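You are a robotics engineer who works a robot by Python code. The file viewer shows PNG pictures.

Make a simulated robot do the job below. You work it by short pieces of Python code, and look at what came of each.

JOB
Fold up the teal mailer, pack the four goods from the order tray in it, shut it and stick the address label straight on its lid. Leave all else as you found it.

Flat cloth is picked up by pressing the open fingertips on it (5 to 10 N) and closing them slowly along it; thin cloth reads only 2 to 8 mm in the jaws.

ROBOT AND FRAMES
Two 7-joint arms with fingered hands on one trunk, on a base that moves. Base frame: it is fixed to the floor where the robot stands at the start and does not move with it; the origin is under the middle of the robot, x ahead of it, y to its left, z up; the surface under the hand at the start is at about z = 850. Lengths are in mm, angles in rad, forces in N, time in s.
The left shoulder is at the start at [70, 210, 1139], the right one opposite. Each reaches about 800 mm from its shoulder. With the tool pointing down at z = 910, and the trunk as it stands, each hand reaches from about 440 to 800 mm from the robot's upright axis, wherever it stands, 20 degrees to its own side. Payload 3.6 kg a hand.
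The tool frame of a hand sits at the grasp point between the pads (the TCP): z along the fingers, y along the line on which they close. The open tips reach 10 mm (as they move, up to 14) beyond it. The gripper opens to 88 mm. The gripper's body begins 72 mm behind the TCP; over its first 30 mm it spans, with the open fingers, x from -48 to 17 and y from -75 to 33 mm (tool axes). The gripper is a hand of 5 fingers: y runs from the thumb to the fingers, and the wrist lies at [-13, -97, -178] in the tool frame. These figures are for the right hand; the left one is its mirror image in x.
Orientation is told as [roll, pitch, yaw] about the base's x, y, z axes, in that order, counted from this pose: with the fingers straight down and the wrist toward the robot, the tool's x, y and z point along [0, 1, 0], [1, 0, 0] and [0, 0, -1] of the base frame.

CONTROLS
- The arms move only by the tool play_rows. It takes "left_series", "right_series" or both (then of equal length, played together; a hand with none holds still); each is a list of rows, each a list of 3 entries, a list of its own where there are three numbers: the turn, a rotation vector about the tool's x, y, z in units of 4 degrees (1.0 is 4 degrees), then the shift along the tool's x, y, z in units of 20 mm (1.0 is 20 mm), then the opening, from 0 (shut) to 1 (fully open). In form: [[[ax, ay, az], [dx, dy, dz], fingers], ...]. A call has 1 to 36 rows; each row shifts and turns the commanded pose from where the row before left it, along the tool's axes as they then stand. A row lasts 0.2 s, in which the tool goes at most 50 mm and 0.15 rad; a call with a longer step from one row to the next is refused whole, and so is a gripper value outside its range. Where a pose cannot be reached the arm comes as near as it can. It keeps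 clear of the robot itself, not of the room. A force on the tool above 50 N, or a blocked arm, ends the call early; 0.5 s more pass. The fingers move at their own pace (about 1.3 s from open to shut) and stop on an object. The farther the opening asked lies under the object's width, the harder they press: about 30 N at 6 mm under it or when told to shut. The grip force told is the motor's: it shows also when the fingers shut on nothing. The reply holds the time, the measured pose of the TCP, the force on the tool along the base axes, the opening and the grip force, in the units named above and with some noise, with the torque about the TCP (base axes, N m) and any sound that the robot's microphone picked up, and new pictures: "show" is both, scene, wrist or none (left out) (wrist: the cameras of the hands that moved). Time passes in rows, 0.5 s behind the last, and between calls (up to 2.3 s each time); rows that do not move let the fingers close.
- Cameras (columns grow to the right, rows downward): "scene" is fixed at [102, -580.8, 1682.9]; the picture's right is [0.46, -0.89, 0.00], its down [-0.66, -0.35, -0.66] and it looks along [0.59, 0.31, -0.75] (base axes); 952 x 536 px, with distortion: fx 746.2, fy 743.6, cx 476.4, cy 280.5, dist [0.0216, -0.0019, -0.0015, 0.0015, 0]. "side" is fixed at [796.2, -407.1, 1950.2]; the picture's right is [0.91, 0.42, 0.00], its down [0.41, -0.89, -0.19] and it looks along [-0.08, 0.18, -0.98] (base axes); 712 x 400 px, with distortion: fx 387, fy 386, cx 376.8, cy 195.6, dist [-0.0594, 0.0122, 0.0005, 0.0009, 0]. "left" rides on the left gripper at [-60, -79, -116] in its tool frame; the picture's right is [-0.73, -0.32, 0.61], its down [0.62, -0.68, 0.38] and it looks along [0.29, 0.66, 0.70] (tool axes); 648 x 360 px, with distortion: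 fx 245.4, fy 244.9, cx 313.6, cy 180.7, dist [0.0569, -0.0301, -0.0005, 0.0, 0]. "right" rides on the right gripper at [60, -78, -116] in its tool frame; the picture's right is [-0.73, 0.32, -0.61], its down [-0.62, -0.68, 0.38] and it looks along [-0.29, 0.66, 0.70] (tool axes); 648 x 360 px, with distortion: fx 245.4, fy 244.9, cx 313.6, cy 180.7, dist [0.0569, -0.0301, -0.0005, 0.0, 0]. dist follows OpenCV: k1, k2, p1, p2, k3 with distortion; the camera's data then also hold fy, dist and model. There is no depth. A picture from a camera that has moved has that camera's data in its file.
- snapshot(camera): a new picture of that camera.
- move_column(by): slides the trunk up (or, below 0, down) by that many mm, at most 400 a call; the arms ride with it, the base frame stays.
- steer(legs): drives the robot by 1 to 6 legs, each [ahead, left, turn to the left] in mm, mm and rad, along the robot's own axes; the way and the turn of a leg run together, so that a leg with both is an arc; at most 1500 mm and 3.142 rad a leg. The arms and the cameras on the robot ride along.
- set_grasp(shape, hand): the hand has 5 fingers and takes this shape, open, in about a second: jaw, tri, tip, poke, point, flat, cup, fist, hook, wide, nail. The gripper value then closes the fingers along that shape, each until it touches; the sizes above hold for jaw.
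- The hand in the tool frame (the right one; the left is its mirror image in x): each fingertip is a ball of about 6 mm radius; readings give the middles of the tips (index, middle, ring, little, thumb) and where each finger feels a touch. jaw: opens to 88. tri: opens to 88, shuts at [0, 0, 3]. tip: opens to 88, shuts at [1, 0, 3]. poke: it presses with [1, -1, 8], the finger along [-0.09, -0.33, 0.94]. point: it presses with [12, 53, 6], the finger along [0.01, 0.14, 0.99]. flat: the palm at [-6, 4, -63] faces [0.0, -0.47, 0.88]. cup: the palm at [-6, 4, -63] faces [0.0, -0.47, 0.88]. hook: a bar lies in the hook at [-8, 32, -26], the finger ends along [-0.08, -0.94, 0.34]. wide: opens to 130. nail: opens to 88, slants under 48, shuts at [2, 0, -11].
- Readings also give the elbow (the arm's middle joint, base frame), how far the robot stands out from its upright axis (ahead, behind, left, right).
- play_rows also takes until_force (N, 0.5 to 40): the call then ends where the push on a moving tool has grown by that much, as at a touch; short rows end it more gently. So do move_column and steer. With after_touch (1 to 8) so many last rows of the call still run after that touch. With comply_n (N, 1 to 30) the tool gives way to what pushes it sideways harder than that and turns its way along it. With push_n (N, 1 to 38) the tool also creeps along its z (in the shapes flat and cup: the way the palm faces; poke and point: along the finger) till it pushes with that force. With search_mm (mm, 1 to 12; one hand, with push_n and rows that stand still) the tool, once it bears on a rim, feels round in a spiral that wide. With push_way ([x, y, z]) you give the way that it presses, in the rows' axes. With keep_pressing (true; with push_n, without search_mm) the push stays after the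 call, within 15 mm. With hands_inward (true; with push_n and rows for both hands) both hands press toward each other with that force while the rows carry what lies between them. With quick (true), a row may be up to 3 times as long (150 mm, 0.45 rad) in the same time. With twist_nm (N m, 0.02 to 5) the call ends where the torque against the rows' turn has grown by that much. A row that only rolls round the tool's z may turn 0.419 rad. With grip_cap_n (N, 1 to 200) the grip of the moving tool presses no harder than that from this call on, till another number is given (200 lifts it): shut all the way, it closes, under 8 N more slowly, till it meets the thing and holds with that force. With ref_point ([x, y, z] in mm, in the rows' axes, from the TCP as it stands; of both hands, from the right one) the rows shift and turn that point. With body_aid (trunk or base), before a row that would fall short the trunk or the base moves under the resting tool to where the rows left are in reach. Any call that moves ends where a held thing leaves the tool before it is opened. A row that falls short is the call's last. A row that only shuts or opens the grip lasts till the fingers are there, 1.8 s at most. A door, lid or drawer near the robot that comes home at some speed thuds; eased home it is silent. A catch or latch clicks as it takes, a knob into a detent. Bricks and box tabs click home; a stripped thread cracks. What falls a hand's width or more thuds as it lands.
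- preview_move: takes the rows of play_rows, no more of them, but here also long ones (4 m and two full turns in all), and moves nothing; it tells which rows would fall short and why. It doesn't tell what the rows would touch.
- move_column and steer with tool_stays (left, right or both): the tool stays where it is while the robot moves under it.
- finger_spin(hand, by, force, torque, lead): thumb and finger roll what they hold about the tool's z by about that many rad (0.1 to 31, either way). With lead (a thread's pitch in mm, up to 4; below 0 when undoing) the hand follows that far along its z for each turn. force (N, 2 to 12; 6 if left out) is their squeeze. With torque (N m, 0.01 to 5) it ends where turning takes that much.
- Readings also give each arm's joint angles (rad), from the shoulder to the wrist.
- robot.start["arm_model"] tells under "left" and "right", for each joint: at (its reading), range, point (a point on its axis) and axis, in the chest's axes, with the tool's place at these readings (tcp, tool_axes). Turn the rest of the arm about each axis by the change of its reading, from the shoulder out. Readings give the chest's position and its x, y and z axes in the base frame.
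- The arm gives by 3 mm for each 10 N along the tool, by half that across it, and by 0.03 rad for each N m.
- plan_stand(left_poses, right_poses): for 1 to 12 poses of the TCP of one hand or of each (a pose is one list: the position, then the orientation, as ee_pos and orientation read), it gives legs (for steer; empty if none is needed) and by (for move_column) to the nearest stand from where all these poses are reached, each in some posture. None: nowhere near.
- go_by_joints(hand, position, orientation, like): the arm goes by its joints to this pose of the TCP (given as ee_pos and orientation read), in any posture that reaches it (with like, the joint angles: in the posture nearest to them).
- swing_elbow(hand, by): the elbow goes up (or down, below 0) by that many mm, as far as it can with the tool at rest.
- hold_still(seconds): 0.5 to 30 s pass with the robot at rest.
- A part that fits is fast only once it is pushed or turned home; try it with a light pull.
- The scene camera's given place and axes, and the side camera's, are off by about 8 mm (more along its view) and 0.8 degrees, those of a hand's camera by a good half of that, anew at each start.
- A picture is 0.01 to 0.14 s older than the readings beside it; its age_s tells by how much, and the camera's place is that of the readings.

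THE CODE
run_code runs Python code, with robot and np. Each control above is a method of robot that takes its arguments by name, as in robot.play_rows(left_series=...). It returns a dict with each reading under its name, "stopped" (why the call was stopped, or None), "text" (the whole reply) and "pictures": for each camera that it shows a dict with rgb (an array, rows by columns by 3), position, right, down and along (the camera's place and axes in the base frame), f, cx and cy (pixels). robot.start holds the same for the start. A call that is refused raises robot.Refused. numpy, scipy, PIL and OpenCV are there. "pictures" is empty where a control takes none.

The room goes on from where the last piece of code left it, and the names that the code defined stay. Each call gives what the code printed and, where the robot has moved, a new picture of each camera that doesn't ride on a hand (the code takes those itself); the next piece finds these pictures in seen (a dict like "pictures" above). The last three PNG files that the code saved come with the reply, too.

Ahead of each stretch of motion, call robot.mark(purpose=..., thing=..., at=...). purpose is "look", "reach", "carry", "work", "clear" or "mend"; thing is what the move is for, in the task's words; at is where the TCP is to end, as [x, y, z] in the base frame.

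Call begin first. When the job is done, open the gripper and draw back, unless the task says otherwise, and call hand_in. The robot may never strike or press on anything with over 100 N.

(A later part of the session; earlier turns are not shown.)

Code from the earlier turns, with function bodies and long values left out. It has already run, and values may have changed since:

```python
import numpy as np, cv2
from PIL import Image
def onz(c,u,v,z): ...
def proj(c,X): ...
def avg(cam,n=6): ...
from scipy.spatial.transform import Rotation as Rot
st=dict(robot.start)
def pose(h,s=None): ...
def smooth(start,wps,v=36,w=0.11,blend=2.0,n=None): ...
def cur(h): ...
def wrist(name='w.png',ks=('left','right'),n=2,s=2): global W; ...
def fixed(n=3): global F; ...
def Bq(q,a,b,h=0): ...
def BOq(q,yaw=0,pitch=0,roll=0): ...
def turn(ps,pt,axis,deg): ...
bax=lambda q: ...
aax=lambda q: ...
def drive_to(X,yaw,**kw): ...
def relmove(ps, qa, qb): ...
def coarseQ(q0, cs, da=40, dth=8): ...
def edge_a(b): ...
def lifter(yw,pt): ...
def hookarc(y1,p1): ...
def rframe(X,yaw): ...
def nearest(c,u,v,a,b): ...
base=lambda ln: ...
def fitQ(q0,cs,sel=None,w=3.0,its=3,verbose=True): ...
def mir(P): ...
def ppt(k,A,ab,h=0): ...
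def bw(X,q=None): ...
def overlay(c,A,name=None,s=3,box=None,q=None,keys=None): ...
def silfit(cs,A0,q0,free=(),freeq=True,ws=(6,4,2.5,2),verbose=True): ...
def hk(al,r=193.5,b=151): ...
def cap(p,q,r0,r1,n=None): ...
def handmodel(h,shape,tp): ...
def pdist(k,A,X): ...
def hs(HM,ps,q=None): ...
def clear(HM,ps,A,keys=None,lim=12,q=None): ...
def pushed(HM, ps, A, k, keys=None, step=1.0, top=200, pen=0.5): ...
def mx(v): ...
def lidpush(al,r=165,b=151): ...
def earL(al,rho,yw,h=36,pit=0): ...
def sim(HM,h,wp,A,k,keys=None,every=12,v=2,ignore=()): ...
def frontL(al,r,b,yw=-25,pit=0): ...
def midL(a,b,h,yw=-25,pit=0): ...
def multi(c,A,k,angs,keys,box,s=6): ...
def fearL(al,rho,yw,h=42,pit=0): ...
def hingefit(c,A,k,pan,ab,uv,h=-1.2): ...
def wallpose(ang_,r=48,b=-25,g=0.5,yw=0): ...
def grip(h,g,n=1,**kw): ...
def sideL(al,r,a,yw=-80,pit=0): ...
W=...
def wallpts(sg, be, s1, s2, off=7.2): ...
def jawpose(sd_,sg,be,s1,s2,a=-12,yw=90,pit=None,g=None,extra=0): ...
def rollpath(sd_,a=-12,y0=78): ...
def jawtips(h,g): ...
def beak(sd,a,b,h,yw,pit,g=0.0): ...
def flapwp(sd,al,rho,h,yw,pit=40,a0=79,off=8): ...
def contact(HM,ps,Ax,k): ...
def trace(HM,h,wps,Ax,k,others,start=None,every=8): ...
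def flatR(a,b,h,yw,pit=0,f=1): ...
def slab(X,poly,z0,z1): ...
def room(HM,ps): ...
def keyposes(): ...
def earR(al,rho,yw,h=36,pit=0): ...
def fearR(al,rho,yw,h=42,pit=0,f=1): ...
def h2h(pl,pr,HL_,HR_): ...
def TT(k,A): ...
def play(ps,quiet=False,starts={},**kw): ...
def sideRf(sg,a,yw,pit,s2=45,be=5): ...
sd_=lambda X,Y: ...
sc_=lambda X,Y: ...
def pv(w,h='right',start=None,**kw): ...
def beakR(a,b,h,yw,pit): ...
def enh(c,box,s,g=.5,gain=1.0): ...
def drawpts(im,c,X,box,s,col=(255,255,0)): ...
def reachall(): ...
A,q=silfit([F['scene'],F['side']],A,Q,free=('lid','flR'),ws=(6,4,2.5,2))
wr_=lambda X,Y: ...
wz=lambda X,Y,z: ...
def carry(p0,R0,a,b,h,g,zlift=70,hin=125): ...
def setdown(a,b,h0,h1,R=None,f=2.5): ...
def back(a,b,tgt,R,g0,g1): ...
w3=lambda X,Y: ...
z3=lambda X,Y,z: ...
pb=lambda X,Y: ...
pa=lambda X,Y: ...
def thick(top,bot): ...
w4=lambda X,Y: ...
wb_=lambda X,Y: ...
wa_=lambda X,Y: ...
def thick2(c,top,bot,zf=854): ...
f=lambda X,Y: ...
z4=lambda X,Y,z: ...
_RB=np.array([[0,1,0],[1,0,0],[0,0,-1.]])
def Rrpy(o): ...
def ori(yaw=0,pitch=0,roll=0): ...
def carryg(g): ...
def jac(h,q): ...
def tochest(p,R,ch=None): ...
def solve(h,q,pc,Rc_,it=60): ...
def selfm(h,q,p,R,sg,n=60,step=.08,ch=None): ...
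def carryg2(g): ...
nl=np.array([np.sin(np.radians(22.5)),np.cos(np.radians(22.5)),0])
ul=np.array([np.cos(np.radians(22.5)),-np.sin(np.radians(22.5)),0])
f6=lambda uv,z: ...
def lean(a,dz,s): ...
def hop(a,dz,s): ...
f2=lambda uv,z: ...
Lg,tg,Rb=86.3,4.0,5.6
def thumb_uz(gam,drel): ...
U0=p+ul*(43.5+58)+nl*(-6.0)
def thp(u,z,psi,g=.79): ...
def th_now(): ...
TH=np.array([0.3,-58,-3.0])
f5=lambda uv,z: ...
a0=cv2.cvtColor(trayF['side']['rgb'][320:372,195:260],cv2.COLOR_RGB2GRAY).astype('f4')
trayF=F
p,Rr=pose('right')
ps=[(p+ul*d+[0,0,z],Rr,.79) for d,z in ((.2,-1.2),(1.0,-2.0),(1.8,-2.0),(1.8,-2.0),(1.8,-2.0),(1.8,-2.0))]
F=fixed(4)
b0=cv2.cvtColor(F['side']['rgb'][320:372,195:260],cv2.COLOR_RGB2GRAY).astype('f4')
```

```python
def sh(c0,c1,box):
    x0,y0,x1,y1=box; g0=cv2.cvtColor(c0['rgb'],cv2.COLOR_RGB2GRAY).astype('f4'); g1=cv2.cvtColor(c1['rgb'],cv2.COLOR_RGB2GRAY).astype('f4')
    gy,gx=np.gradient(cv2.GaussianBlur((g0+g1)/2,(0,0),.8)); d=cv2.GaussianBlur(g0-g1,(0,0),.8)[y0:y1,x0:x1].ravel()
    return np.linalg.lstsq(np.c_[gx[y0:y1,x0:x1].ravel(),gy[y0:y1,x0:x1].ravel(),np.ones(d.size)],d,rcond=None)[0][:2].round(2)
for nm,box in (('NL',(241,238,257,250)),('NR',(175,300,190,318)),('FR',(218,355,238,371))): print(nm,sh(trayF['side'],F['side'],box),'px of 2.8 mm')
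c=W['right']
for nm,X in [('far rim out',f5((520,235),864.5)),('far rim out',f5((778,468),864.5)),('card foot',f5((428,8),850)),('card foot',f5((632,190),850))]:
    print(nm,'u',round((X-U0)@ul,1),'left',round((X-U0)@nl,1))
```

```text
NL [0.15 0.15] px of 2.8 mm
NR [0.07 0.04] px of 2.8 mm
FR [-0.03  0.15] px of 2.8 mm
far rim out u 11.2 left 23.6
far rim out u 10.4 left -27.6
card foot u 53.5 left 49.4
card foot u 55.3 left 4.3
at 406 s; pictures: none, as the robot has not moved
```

```python
Rb=6.0
def thumb_uz(gam,drel):
    th0=np.arcsin((6.2-tg)/Rb); rel=np.radians(gam+drel); g_=np.radians(gam)
    if rel<th0: s,n=Lg+Rb*np.cos(th0-rel),tg+Rb*np.sin(th0-rel)
    elif rel<th0+tg/Rb: s,n=Lg+Rb,tg-Rb*(rel-th0)
    else: b=rel-th0-tg/Rb; s,n=Lg+Rb*np.cos(b),-Rb*np.sin(b)
    return np.array([-tg*np.sin(g_)-s*np.cos(g_)+n*np.sin(g_),s*np.sin(g_)+n*np.cos(g_)])
pA,RA=pose('right'); TA=pA+RA@TH; T00=thumb_uz(0,0)
def arc(gam,dp=0,inw=0,up=2.5):
    d=thumb_uz(gam,dp)-T00+inw*np.array([np.cos(np.radians(gam)),-np.sin(np.radians(gam))])+[0,up]
    R_=Rot.from_rotvec(-nl*np.radians(dp)).as_matrix()@RA
    return (TA+ul*d[0]+[0,0,d[1]]-R_@TH,R_,.79)
print(np.degrees(Rot.from_matrix(arc(0,10)[1]@_RB.T).as_euler('xyz')).round(1))
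robot.mark(purpose='work',thing='user guide',at=arc(60,50)[0].round().tolist())
ps=[arc(0,0,.3,1.8),arc(1,0,.7),arc(3,0,1.0),arc(6,0,1.3),arc(10,0,1.6),arc(15,0,1.9),arc(20,0,2.2),arc(24,0,2.4),arc(25,0,2.5)]
r=play({'right':ps}); last=ps[-1]
print(st['right_fingertips'],th_now()); wrist('w.png',ks=('right',),n=2)
```

```text
[  0.1 -12.5 -22.5]
t 408.0 stopped: None
  L [640.3, 296.1, 1022.0] box [-88.1 213.3 169.6] rpy [  0.  -13.9 -20.7] F [0.7, 0.1, 0.3] w 39.1 g 0.1
  R [598.3, -596.7, 894.0] box [ -87.8 -680.5   41.6] rpy [ -0.1  -2.8 -22.3] F [0.2, -0.6, -0.2] w 102.3 g 0.0
   | right joints allow a turn about the tool's z of: [1.047, -0.175]
   | stops so far: 1, the hardest at 52 N
[[5.8, 57.8, -2.1], [-8.7, 58.0, -0.8], [-22.3, 57.6, -3.4], [-37.5, 54.3, -21.3], [0.2, -58.2, -2.8]] [-71.3  40.6  -0.6]
at 408 s; pictures: scene, side, w.png
```

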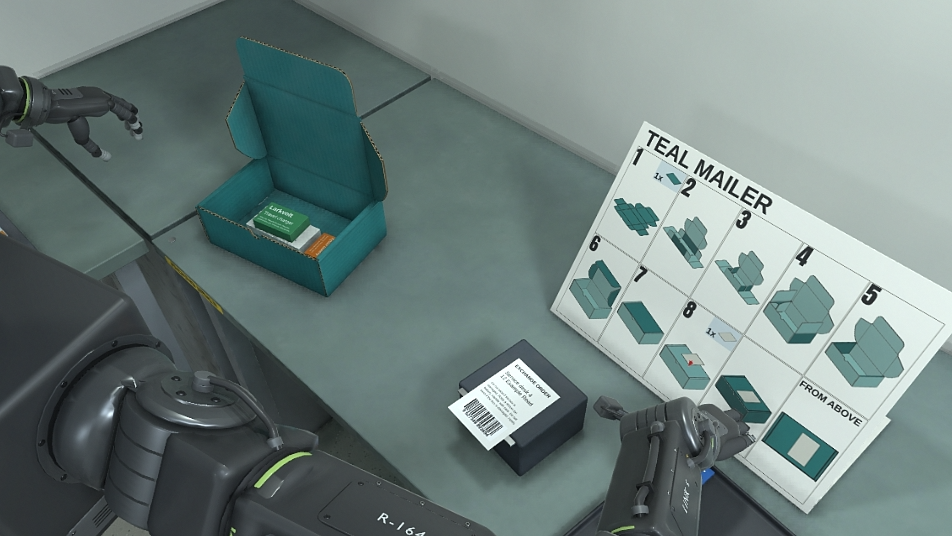

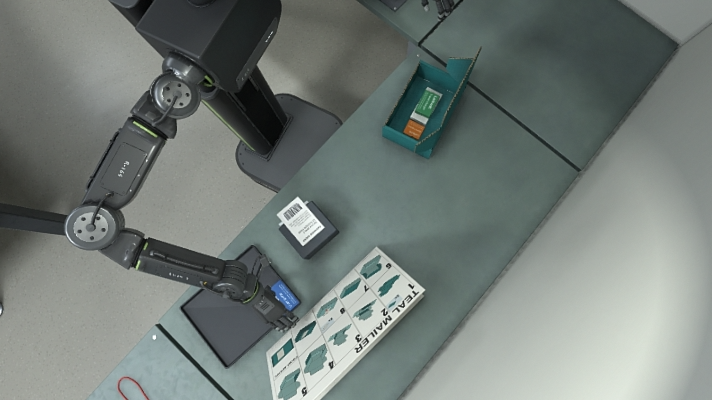

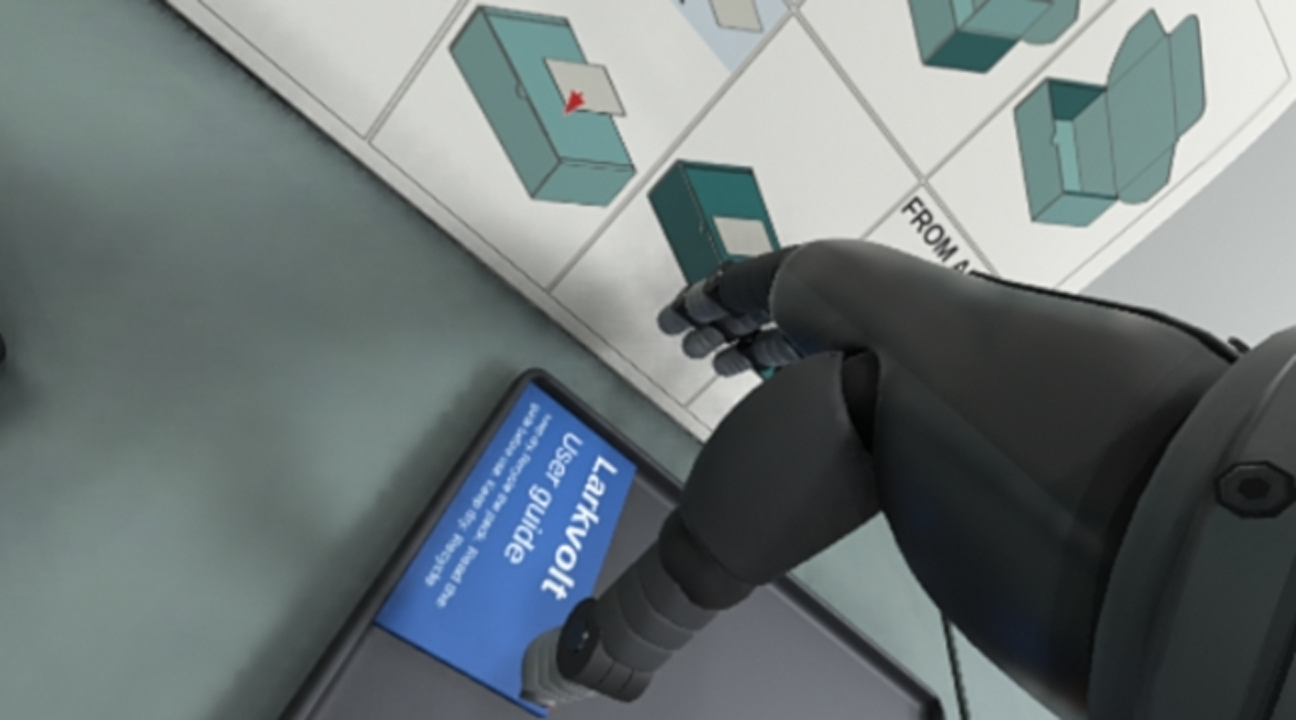

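```python
F1=F; F=fixed(4)
for nm,box in (('NL',(241,238,257,250)),('NR',(175,300,190,318)),('FR',(218,355,238,371))): print(nm,sh(trayF['side'],F['side'],box),'px of 2.8 mm')
c=avg('right',4); W['right']=c
f2=lambda uv,z: onz(c,*((np.array(uv)+.5)/2-.5),z)
for nm,X in [('NL',f2((375,622),858.5)),('FL',f2((530,381),858.5)),('FR',f2((637,467),858.5)),('far rim out',f2((560,381),864.5)),('far rim out',f2((686,490),864.5)),('far rim out',f2((930,696),864.5)),('card foot',f2((160,3),850)),('card foot',f2((540,315),850)),('card foot',f2((700,443),850))]:
    print(nm,'u',round((X-U0)@ul,1),'left',round((X-U0)@nl,1))
Image.fromarray(enh(c,(165,170,365,360),5,.55)).save('a.png')
```

```text
NL [2.57 1.56] px of 2.8 mm
NR [1.08 0.39] px of 2.8 mm
FR [0.17 1.14] px of 2.8 mm
NL u -73.6 left 26.6
FL u 13.6 left 26.1
FR u 12.6 left -29.9
far rim out u 17.7 left 17.7
far rim out u 14.3 left -52.1
far rim out u 8.6 left -228.2
card foot u 49.4 left 195.7
card foot u 51.3 left 36.0
card foot u 54.3 left -64.5
at 408 s; pictures: a.png
```

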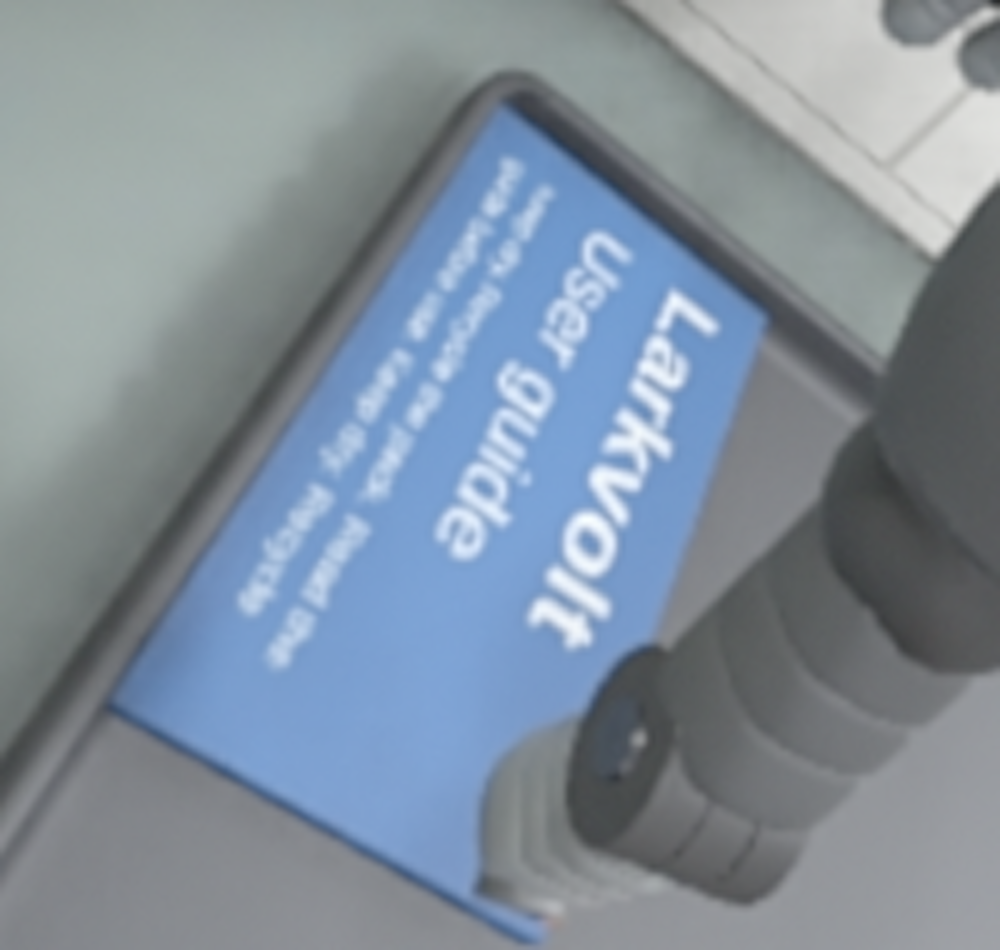

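```python
robot.mark(purpose='mend',thing='user guide',at=thp(-80,6,2.5)[0].round().tolist())
def thq(u,z,psi,l=0,g=.79,yw=-23.5): R_=ori(yw,psi); return (U0+ul*u+nl*l+[0,0,z]-R_@TH,R_,g)
ps=smooth(cur('right'),[thq(-85,24,2.5,0.5)+(12,),thq(-85.5,11,2.5,.5)+(7,)],blend=1.0)
r=play({'right':ps},quiet=True)
ps=[thq(-85.5,z,2.5,.5) for z in (9.5,8,6.5,5,3.5)]
r=play({'right':ps},until_force=1.5); print(th_now())
p,Rr=pose('right')
ps=[(p+ul*d,Rr,.79) for d in (1.5,3.5,5.5,6.5,6.5,6.5,6.5)]
r=play({'right':ps},push_n=1.2); print(st['right_fingertips'][4],th_now())
wrist('w.png',ks=('right',),n=3); Image.fromarray(enh(W['right'],(205,115,385,355),5,.55)).save('a.png')
```

```text
t 411.0 stopped: stopped in row 5 (right hand): the force on the tool changed by as much as was asked; the commanded pose now lies on the row's line, as far along as the tool got
  L [640.2, 296.2, 1022.0] box [-88.2 213.4 169.6] rpy [  0.  -13.9 -20.7] F [0.0, -0.6, -0.1] w 39.1 g 0.0
  R [585.4, -590.9, 859.2] box [-101.  -675.3    6.8] rpy [  0.1  -2.3 -23.5] F [1.4, 1.0, 1.3] w 102.3 g 0.0
   | right_touch: [-, -, -, -, [0.5, -58.3, 3.4]]
   | right joints allow a turn about the tool's z of: [1.047, -0.175]
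   | stops so far: 1, the hardest at 52 N
   | stopped in row 5 (right hand): the force on the tool changed by as much as was asked; the commanded pose now lies on the row's line, as far along as the tool got
[-85.4   6.2   1. ]
t 412.5 stopped: None
  L [640.1, 296.4, 1022.0] box [-88.3 213.6 169.6] rpy [  0.  -13.9 -20.7] F [0.5, -0.4, 0.1] w 39.1 g 0.0
  R [591.9, -593.3, 858.6] box [ -94.4 -677.4    6.2] rpy [  0.1  -2.4 -23.5] F [-0.1, 0.5, 0.8] w 102.8 g 0.0
   | left_mean force: [-0.06, -0.13, 0.14]
   | right_mean force: [-1.05, 0.36, 1.13]
   | right_touch: [-, -, -, -, [0.1, -56.9, 2.2]]
   | right joints allow a turn about the tool's z of: [1.222, -0.175]
   | stops so far: 1, the hardest at 52 N
[0.2, -58.2, -2.8] [-78.5   5.6   1.2]
at 413 s; pictures: scene, side, w.png, a.png
```

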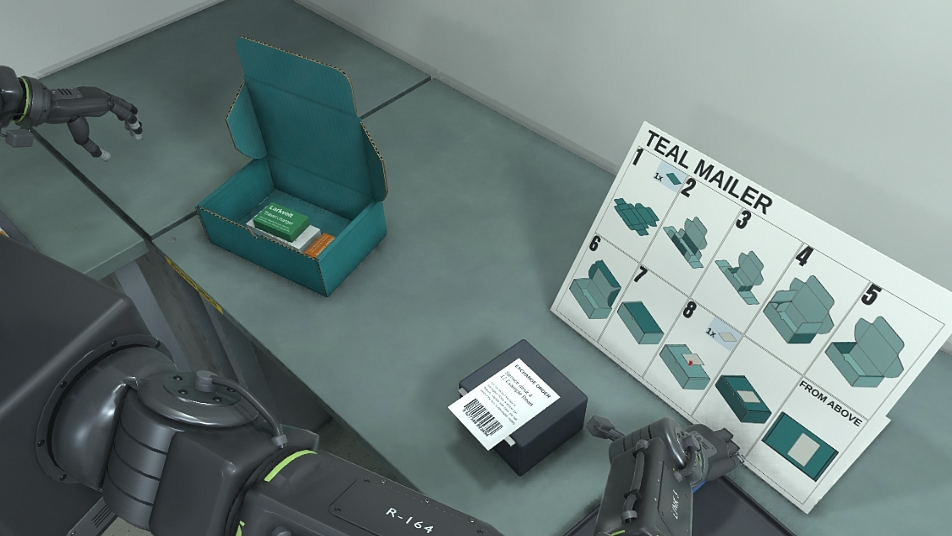

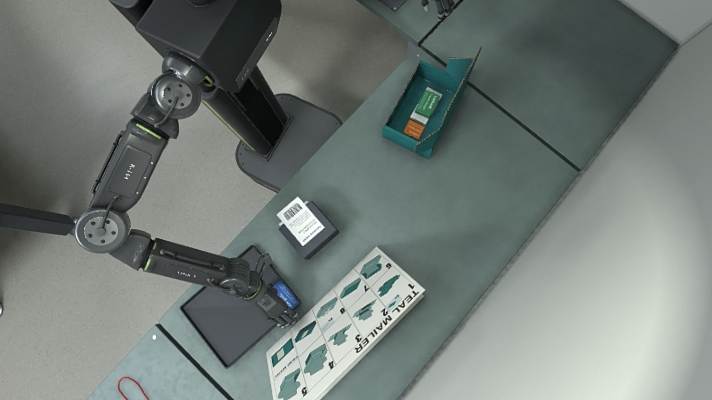

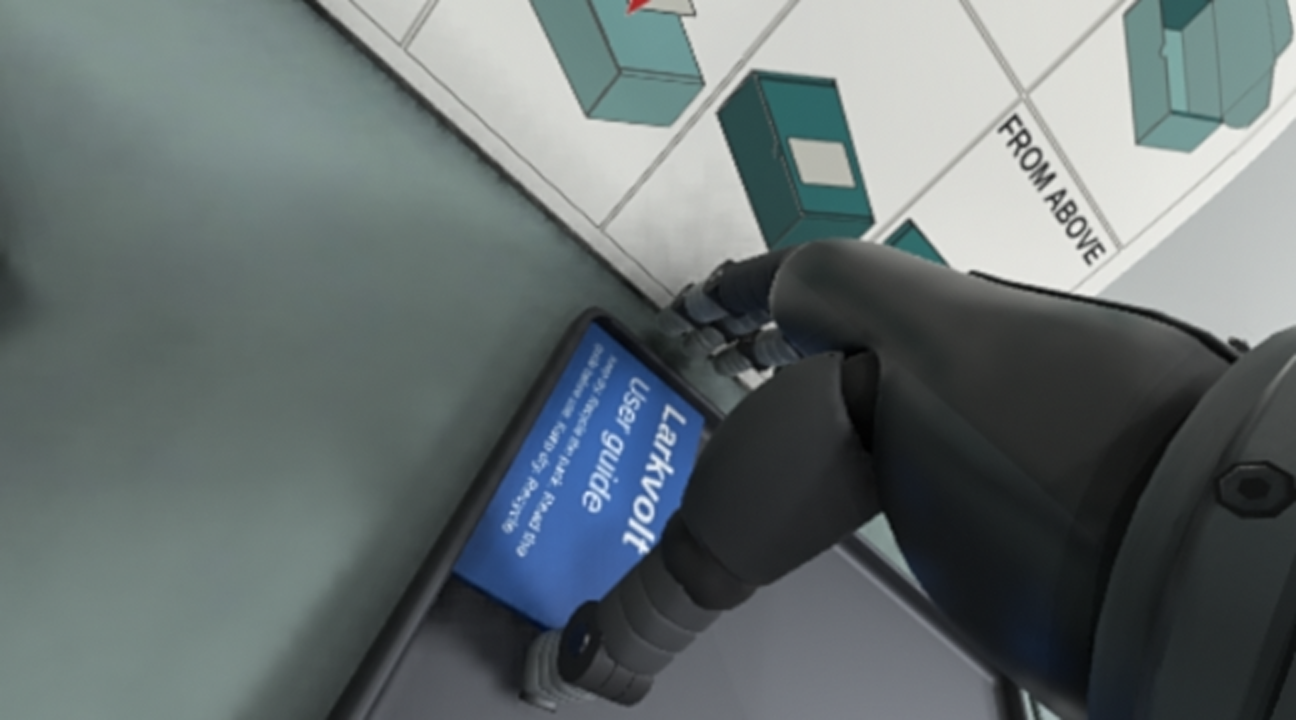

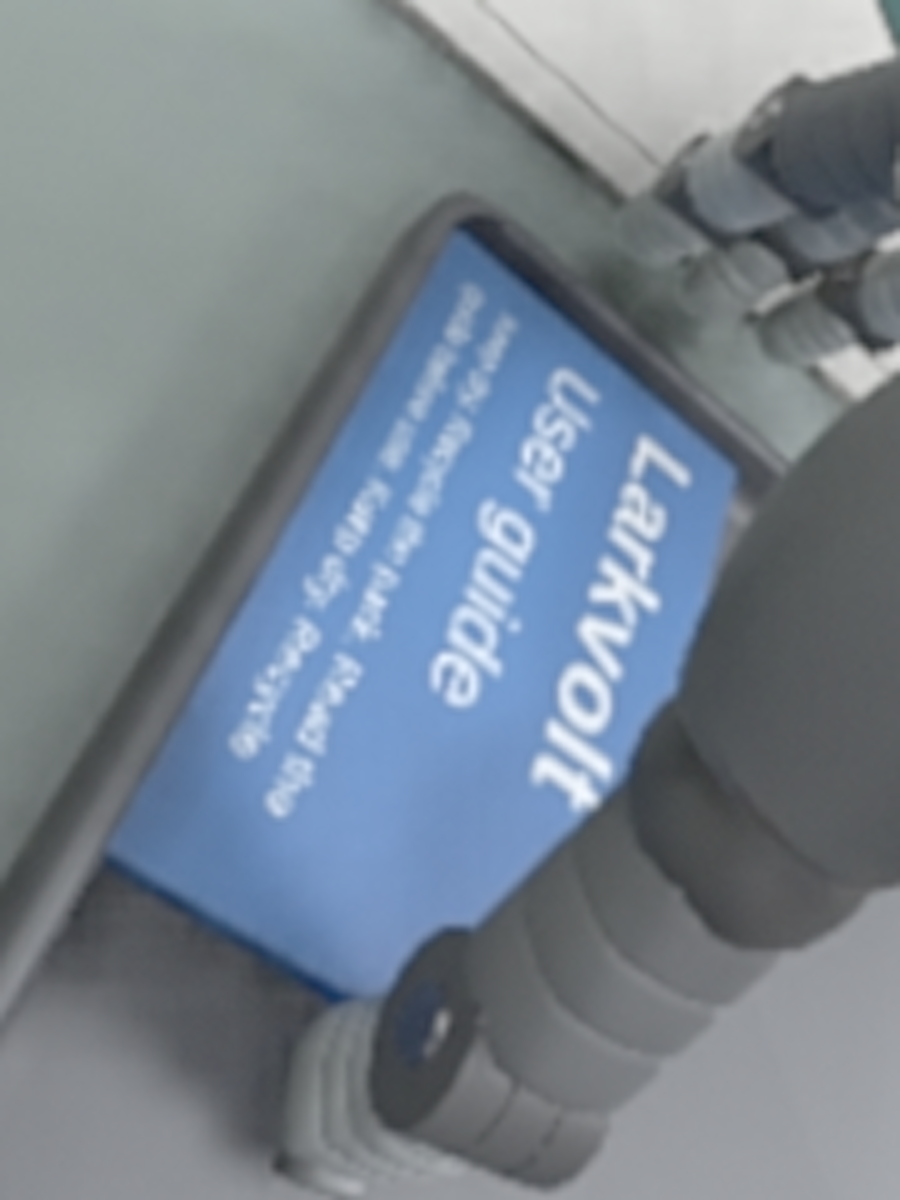

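```python
pB,RB_=pose('right'); TB=pB+RB_@TH
def rel(du,dz,dp=0,dl=0):
    R_=Rot.from_rotvec(-nl*np.radians(dp)).as_matrix()@RB_; return (TB+ul*du+nl*dl+[0,0,dz]-R_@TH,R_,.79)
ps=[rel(*x) for x in ((1.2,0),(2.0,-.8,.3),(2.5,-2.5,.8),(3,-4.2,1.4),(3.2,-5.5,1.8),(3.2,-5.5,1.8),(3.2,-5.5,1.8),(3.2,-5.5,1.8))]
r=play({'right':ps}); last=ps[-1]; print(st['right_fingertips'][4],th_now())
```

```text
t 414.3 stopped: None
  L [639.6, 297.1, 1021.9] box [-88.8 214.3 169.5] rpy [  0.  -13.9 -20.7] F [0.0, -1.0, 0.3] w 39.1 g 0.1
  R [593.1, -593.3, 858.7] box [ -93.2 -677.3    6.3] rpy [ -0.4  -3.3 -23.7] F [-2.8, 1.4, 7.7] w 103.6 g 0.1
   | left_mean force: [-0.07, -0.01, 0.09]
   | right_mean force: [-2.06, 0.52, 7.28]
   | right_touch: [-, -, -, -, [-1.7, -62.4, 0.8]]
   | right joints allow a turn about the tool's z of: [1.222, -0.175]
   | stops so far: 1, the hardest at 52 N
[0.4, -59.3, -3.8] [-78.5   5.7   2.2]
at 414 s; pictures: scene, side
```

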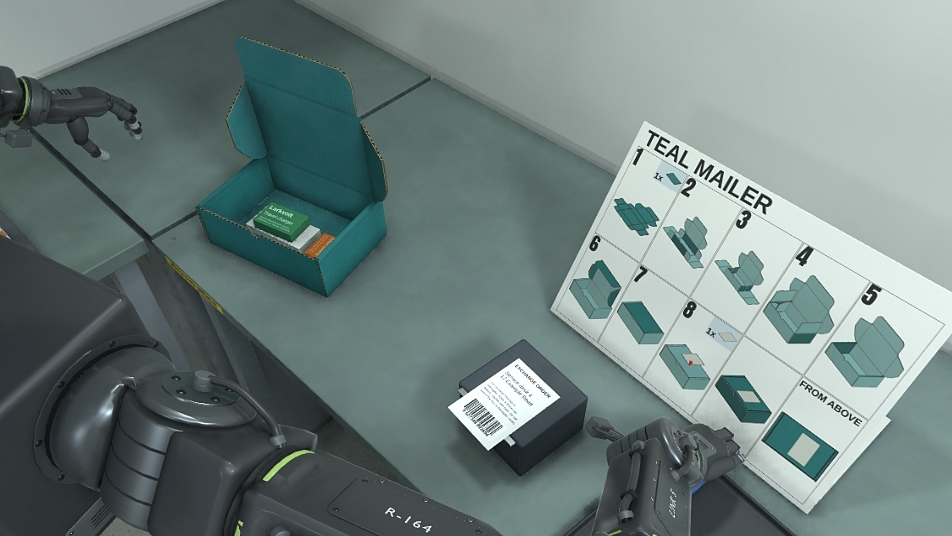

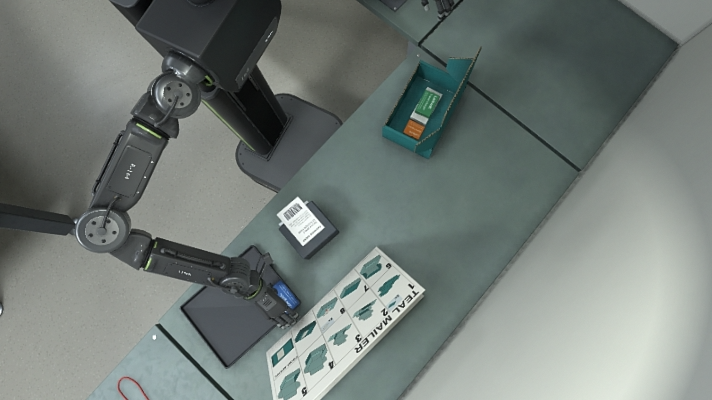

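```python
def arc2(gam,dp,dl,pre,d0=6.4):
    d=thumb_uz(gam,dp)-T00+pre*np.array([np.cos(np.radians(gam)),-np.sin(np.radians(gam))])
    return rel(d0+dl+d[0],.9+d[1],1.8+dp,0)
robot.mark(purpose='work',thing='user guide',at=arc2(63,16,11,3)[0].round().tolist())
ps=[rel(4.6,-5.5,1.8),rel(5.4,-5.5,1.8),rel(5.8,-2.5,1.8),rel(6.4,.5,1.8)]+[arc2(*x) for x in ((2,0,.7,0),(5,0,1.6,0),(10,0,2.9,0),(17,0,4.6,0),(25,0,6.4,0),(33,2,8.1,0),(41,5,9.6,.3),(48,8,10.7,1.2),(54,11,11,2.2),(59,14,11,3),(62,15.5,11,3.4),(63,16,11,3.5))]
r=play({'right':ps},starts={'right':last}); last=ps[-1]
print(st['right_fingertips'][4],th_now()); wrist('w.png',ks=('right',),n=2)
```

```text
t 417.9 stopped: None
  L [640.1, 296.3, 1022.1] box [-88.3 213.5 169.7] rpy [  0.1 -13.9 -20.7] F [-0.9, -0.3, 0.0] w 39.1 g 0.0
  R [647.7, -616.9, 948.6] box [ -37.5 -698.3   96.2] rpy [  0.4 -19.8 -23.7] F [-0.6, -0.3, 0.4] w 102.4 g 0.1
   | right joints allow a turn about the tool's z of: [1.222, -0.175]
   | stops so far: 1, the hardest at 52 N
[-0.2, -56.7, -2.9] [-14.   78.7   0.5]
at 418 s; pictures: scene, side, w.png
```

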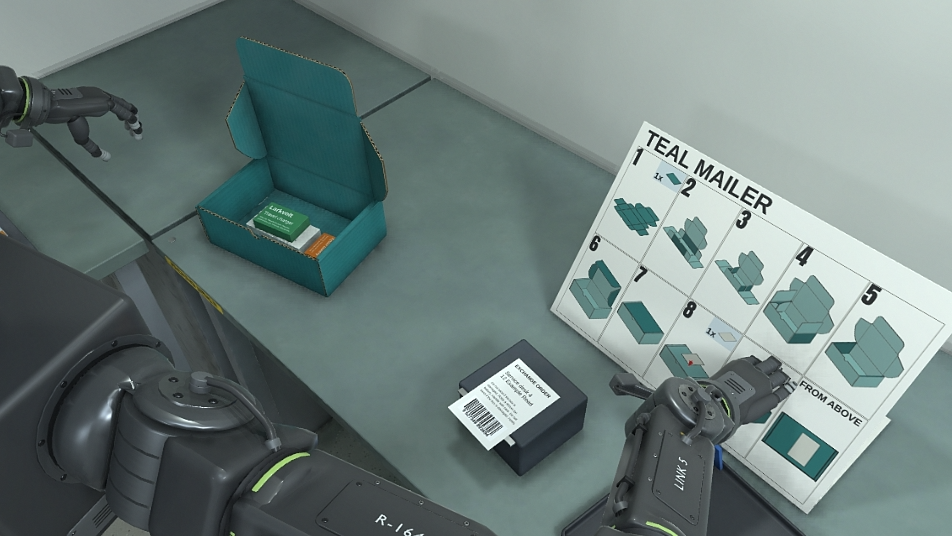

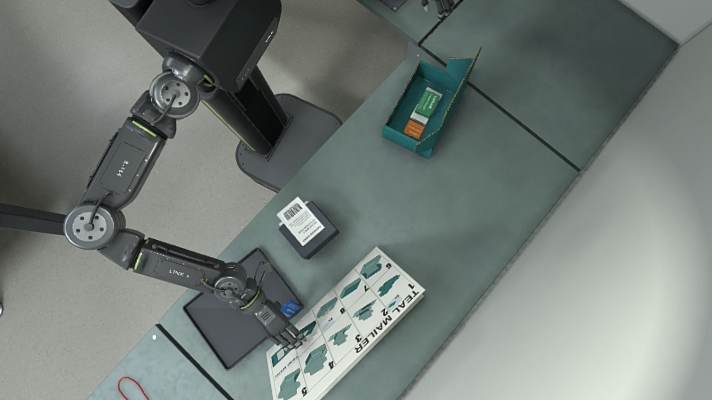

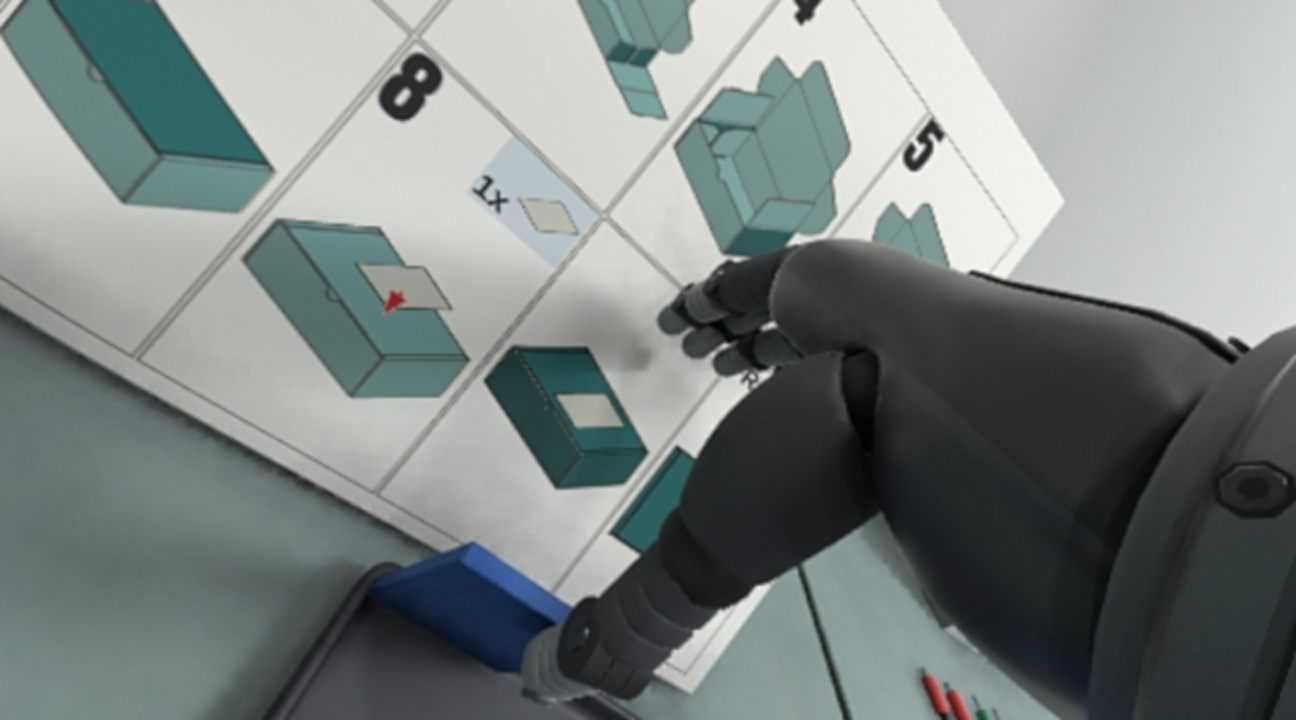

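```python
c=avg('right',6); W['right']=c; F=fixed(4); p,Rr=pose('right')
box=(160,245,340,360); im=enh(c,box,7,.5); drawpts(im,c,[p+Rr@np.array(st['right_fingertips'][4])],box,7,(255,0,255)); Image.fromarray(im).save('a.png')
Image.fromarray(enh(F['side'],(250,270,330,350),11,.7)).save('b.png')
Image.fromarray(enh(F['scene'],(680,400,780,500),9,.7)).save('c.png')
```

```text
at 418 s; pictures: a.png, b.png, c.png
```

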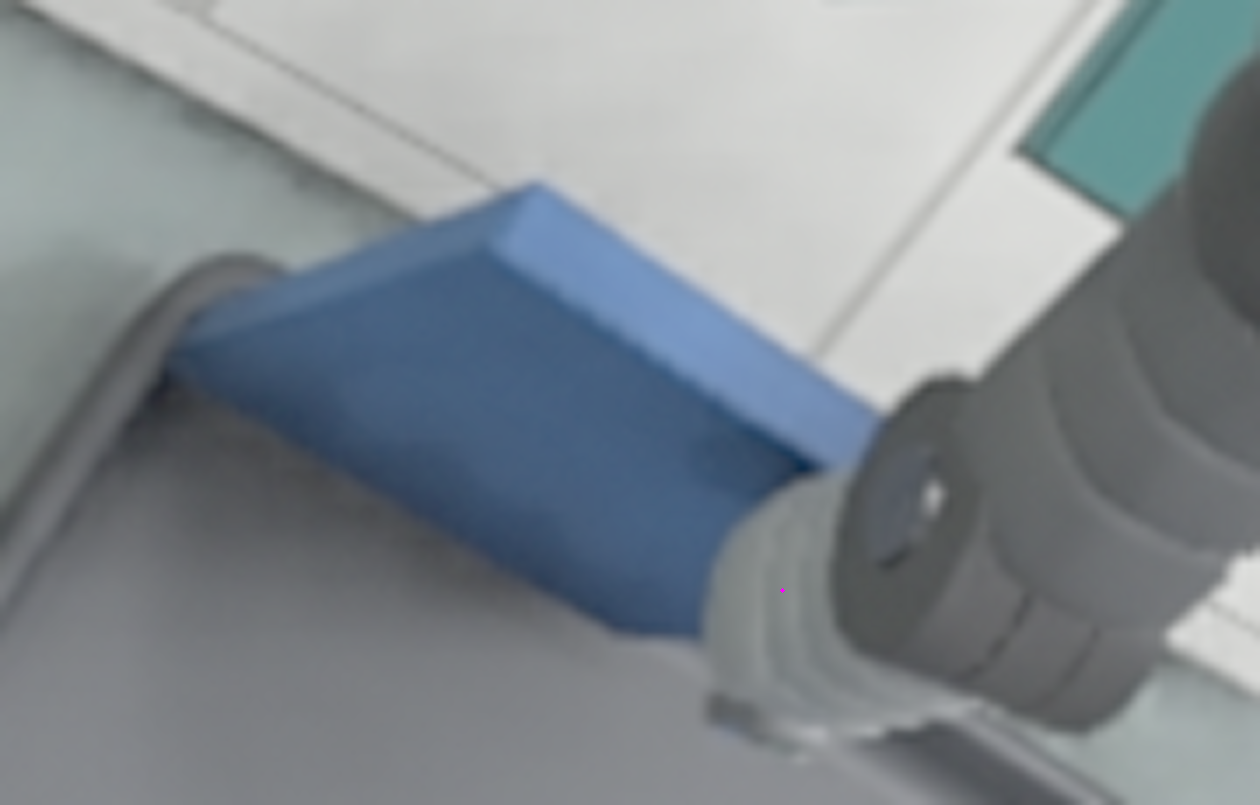

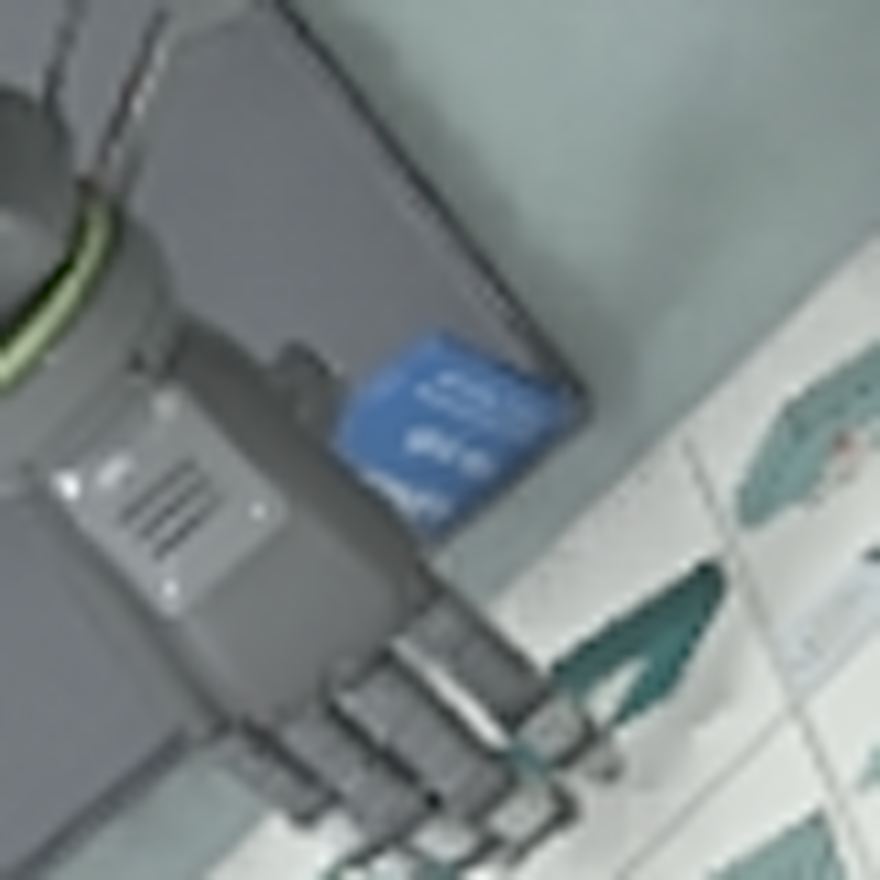

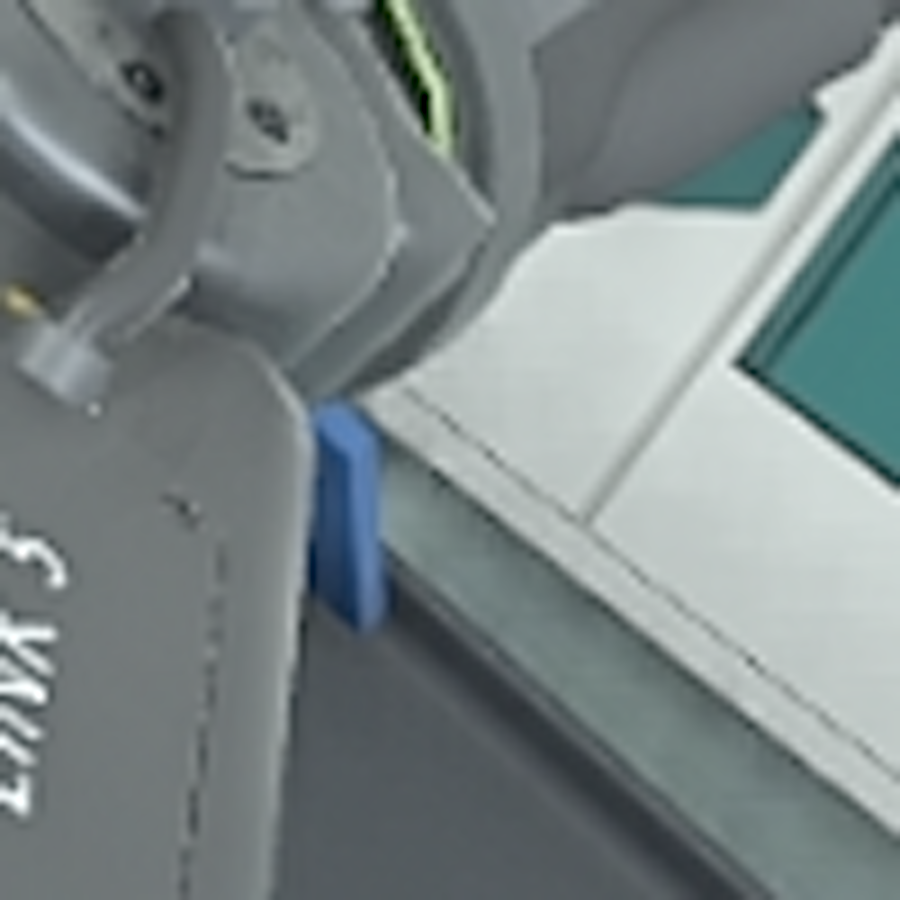

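```python
from scipy.optimize import least_squares
px=lambda uv:(np.array(uv)+.5)/7-.5+[160,245]
def gpt(x,s,l,n):
    u0,l0,yw,gam,t_=x; a=np.radians(-22.5+yw); U=np.array([np.cos(a),np.sin(a),0]); N=np.array([-np.sin(a),np.cos(a),0]); g_=np.radians(gam)
    O=U0+ul*u0+nl*l0+[0,0,.5]
    return O+(-U*np.cos(g_)+np.array([0,0,np.sin(g_)]))*s+N*l+(U*np.sin(g_)+np.array([0,0,np.cos(g_)]))*n*t_
def res(x):
    e=[proj(c,gpt(x,*m))[0]-px(uv) for m,uv in (((0,27.8,0),(165,362)),((0,-27.8,0),(620,628)),((Lg,27.8,0),(490,248)),((Lg,27.8,1),(541,180)))]
    a,b=proj(c,[gpt(x,Lg,27.8,0),gpt(x,Lg,0,0)]); d=(b-a)/np.linalg.norm(b-a); q_=px((822,465))-a
    return np.r_[np.ravel(e),q_[0]*d[1]-q_[1]*d[0]]
o=least_squares(res,[26,0,-3,65,4]); xg=o.x; print(xg.round(2),o.fun.round(1))
T=p+Rr@np.array(st['right_fingertips'][4])
def ing(X,x=None):
    x=xg if x is None else x; O=gpt(x,0,0,0); return np.array([(X-O)@(gpt(x,1,0,0)-O),(X-O)@(gpt(x,0,1,0)-O),(X-O)@(gpt(x,0,0,1)-O)/x[4]])
print('thumb in guide (s,l,n)',ing(T).round(1))
```

```text
[21.66 -1.3  -2.56 70.21  4.89] [-0.5 -0.5  0.8  0.4  0.4  0.4 -0.5 -0.3 -0.1]
thumb in guide (s,l,n) [85.7  0.2 -7.1]
at 418 s; pictures: none, as the robot has not moved
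```

```python
def thw(w_): return np.array([0.2,np.interp(w_,[0,39,66,73,83,95.4,104.5],[-7,-25.8,-39.6,-42.8,-47.3,-53.5,-58]),np.interp(w_,[0,39,66,73,83,95.4,104.5],[3,1.9,2,2.4,2,-1,-3])])
Sg=gpt(xg,1,0,0)-gpt(xg,0,0,0); Ng=(gpt(xg,0,0,1)-gpt(xg,0,0,0))/xg[4]
p,Rr=pose('right'); T=p+Rr@thw(102.7); Rp=ori(-25,20)
robot.mark(purpose='reach',thing='user guide',at=(T-14*Sg+9*Ng).round().tolist())
ws=[102.7,102.7,102.7,97,89,80,71,62,53,44,36,30,28,28,28]; ds=[3,7,11,13.5,14.5]+[14.5]*10
ps=[]
for i,(w_,d) in enumerate(zip(ws,ds)):
    wl=(ws[min(i+1,len(ws)-1)]+ws[min(i+2,len(ws)-1)])/2
    ps.append((T-d*Sg-Ng*min(2,d/4)-Rp@thw(wl),Rp,w_/130))
ps=ps[:-1]
r=play({'right':ps},grip_cap_n=10); last=ps[-1]
print(st['right_fingertips']); p,Rr=pose('right'); print([ing(p+Rr@np.array(t)).round(1) for t in st['right_fingertips']]); wrist('w.png',ks=('right',),n=2)
```

```text
t 421.8 stopped: None
  L [640.2, 296.2, 1022.0] box [-88.2 213.4 169.6] rpy [  0.1 -13.9 -20.7] F [0.1, 0.9, 0.4] w 39.1 g 0.1
  R [617.9, -603.5, 926.8] box [ -67.9 -686.4   74.4] rpy [ -0.1 -20.4 -24.6] F [-0.5, -0.2, 0.9] w 26.4 g 0.1
   | left_mean force: [0.45, 0.31, -0.11]
   | right_mean force: [0.25, -0.11, 0.07]
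   | right joints allow a turn about the tool's z of: [1.047, -5.585]
   | stops so far: 1, the hardest at 52 N
[[5.5, 20.3, 4.1], [-8.7, 19.8, 4.5], [-22.5, 20.9, 0.1], [-36.1, 22.9, -9.9], [-0.3, -20.2, 1.9]]
[array([69.5,  6.9, 31.8]), array([69.1, -7.3, 31.4]), array([ 73.5, -21.1,  32.5]), array([ 83.5, -34.7,  34.5]), array([71.2,  0.8, -8.7])]
at 422 s; pictures: scene, side, w.png
```

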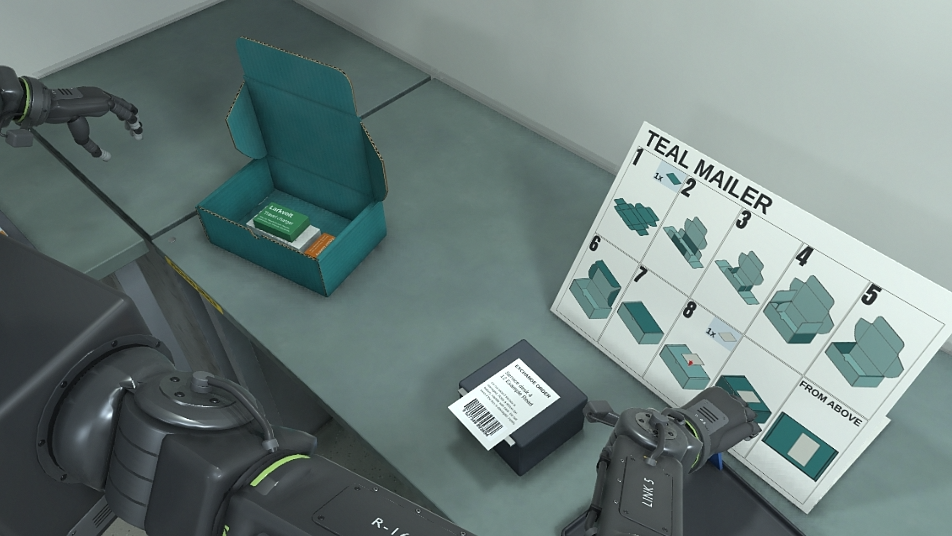

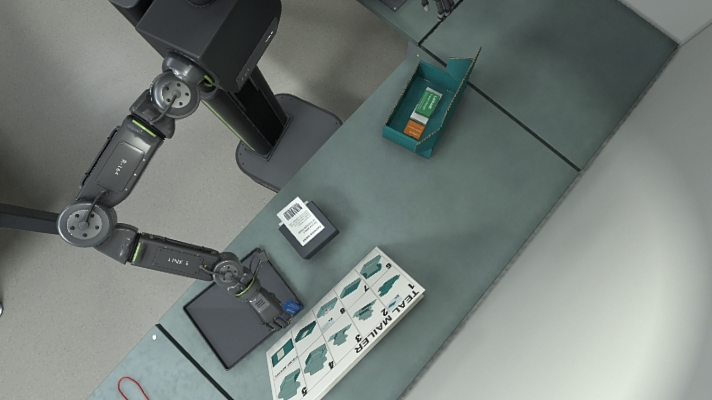

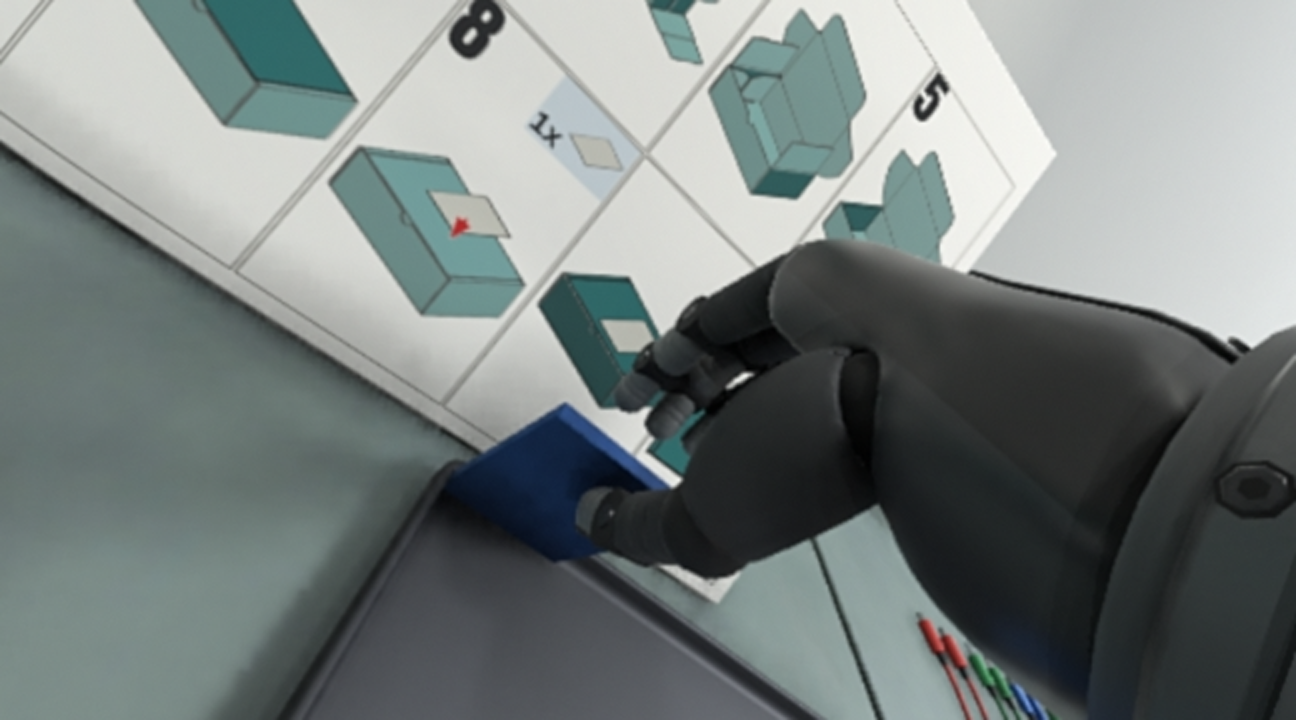

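```python
p,Rr=pose('right')
ps=[(p+Rr@np.array([0,-d,0]),Rr,g_) for d,g_ in ((6,.16),(10,.08),(11,0.),(11,0.),(11,0.),(11,0.))]
r=play({'right':ps},grip_cap_n=14); print(st['right_fingertips']); wrist('w.png',ks=('right',),n=2)
print(A)
```

```text
t 423.6 stopped: None
  L [640.3, 296.2, 1022.0] box [-88.1 213.4 169.6] rpy [  0.  -13.9 -20.7] F [-0.9, -0.5, -1.1] w 39.1 g 0.1
  R [610.0, -599.8, 923.7] box [ -76.  -683.    71.3] rpy [ -0.2 -20.4 -24.6] F [0.1, -0.3, 0.1] w 0.2 g 14.2
   | left_mean force: [0.09, 0.0, 0.11]
   | right_mean force: [-0.08, 0.11, -0.01]
   | right_touch: [[6.2, 1.2, 2.3], [-7.1, 1.8, 4.4], [-22.9, 0.1, 1.5], -, [-0.4, -4.3, 1.5]]
   | right joints allow a turn about the tool's z of: [1.047, -2.094]
   | stops so far: 1, the hardest at 52 N
[[6.3, 5.2, 2.4], [-9.3, 4.4, 3.9], [-23.9, 4.2, 1.0], [-36.5, 0.7, -9.4], [1.2, -7.1, 1.4]]
{'base': 0.0, 'front': 89.5, 'back': 86, 'lid': np.float64(7.1338457088953176), 'tuck': 0, 'feL': 90, 'beL': 90, 'sideL': 90, 'topL': 90, 'inL': 90, 'flL': np.float64(103.78994991564542), 'feR': 90, 'beR': 90, 'sideR': 90, 'topR': 90, 'inR': 90, 'flR': np.float64(34.45250945503849), 'tf': 0}
at 424 s; pictures: scene, side, w.png
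```

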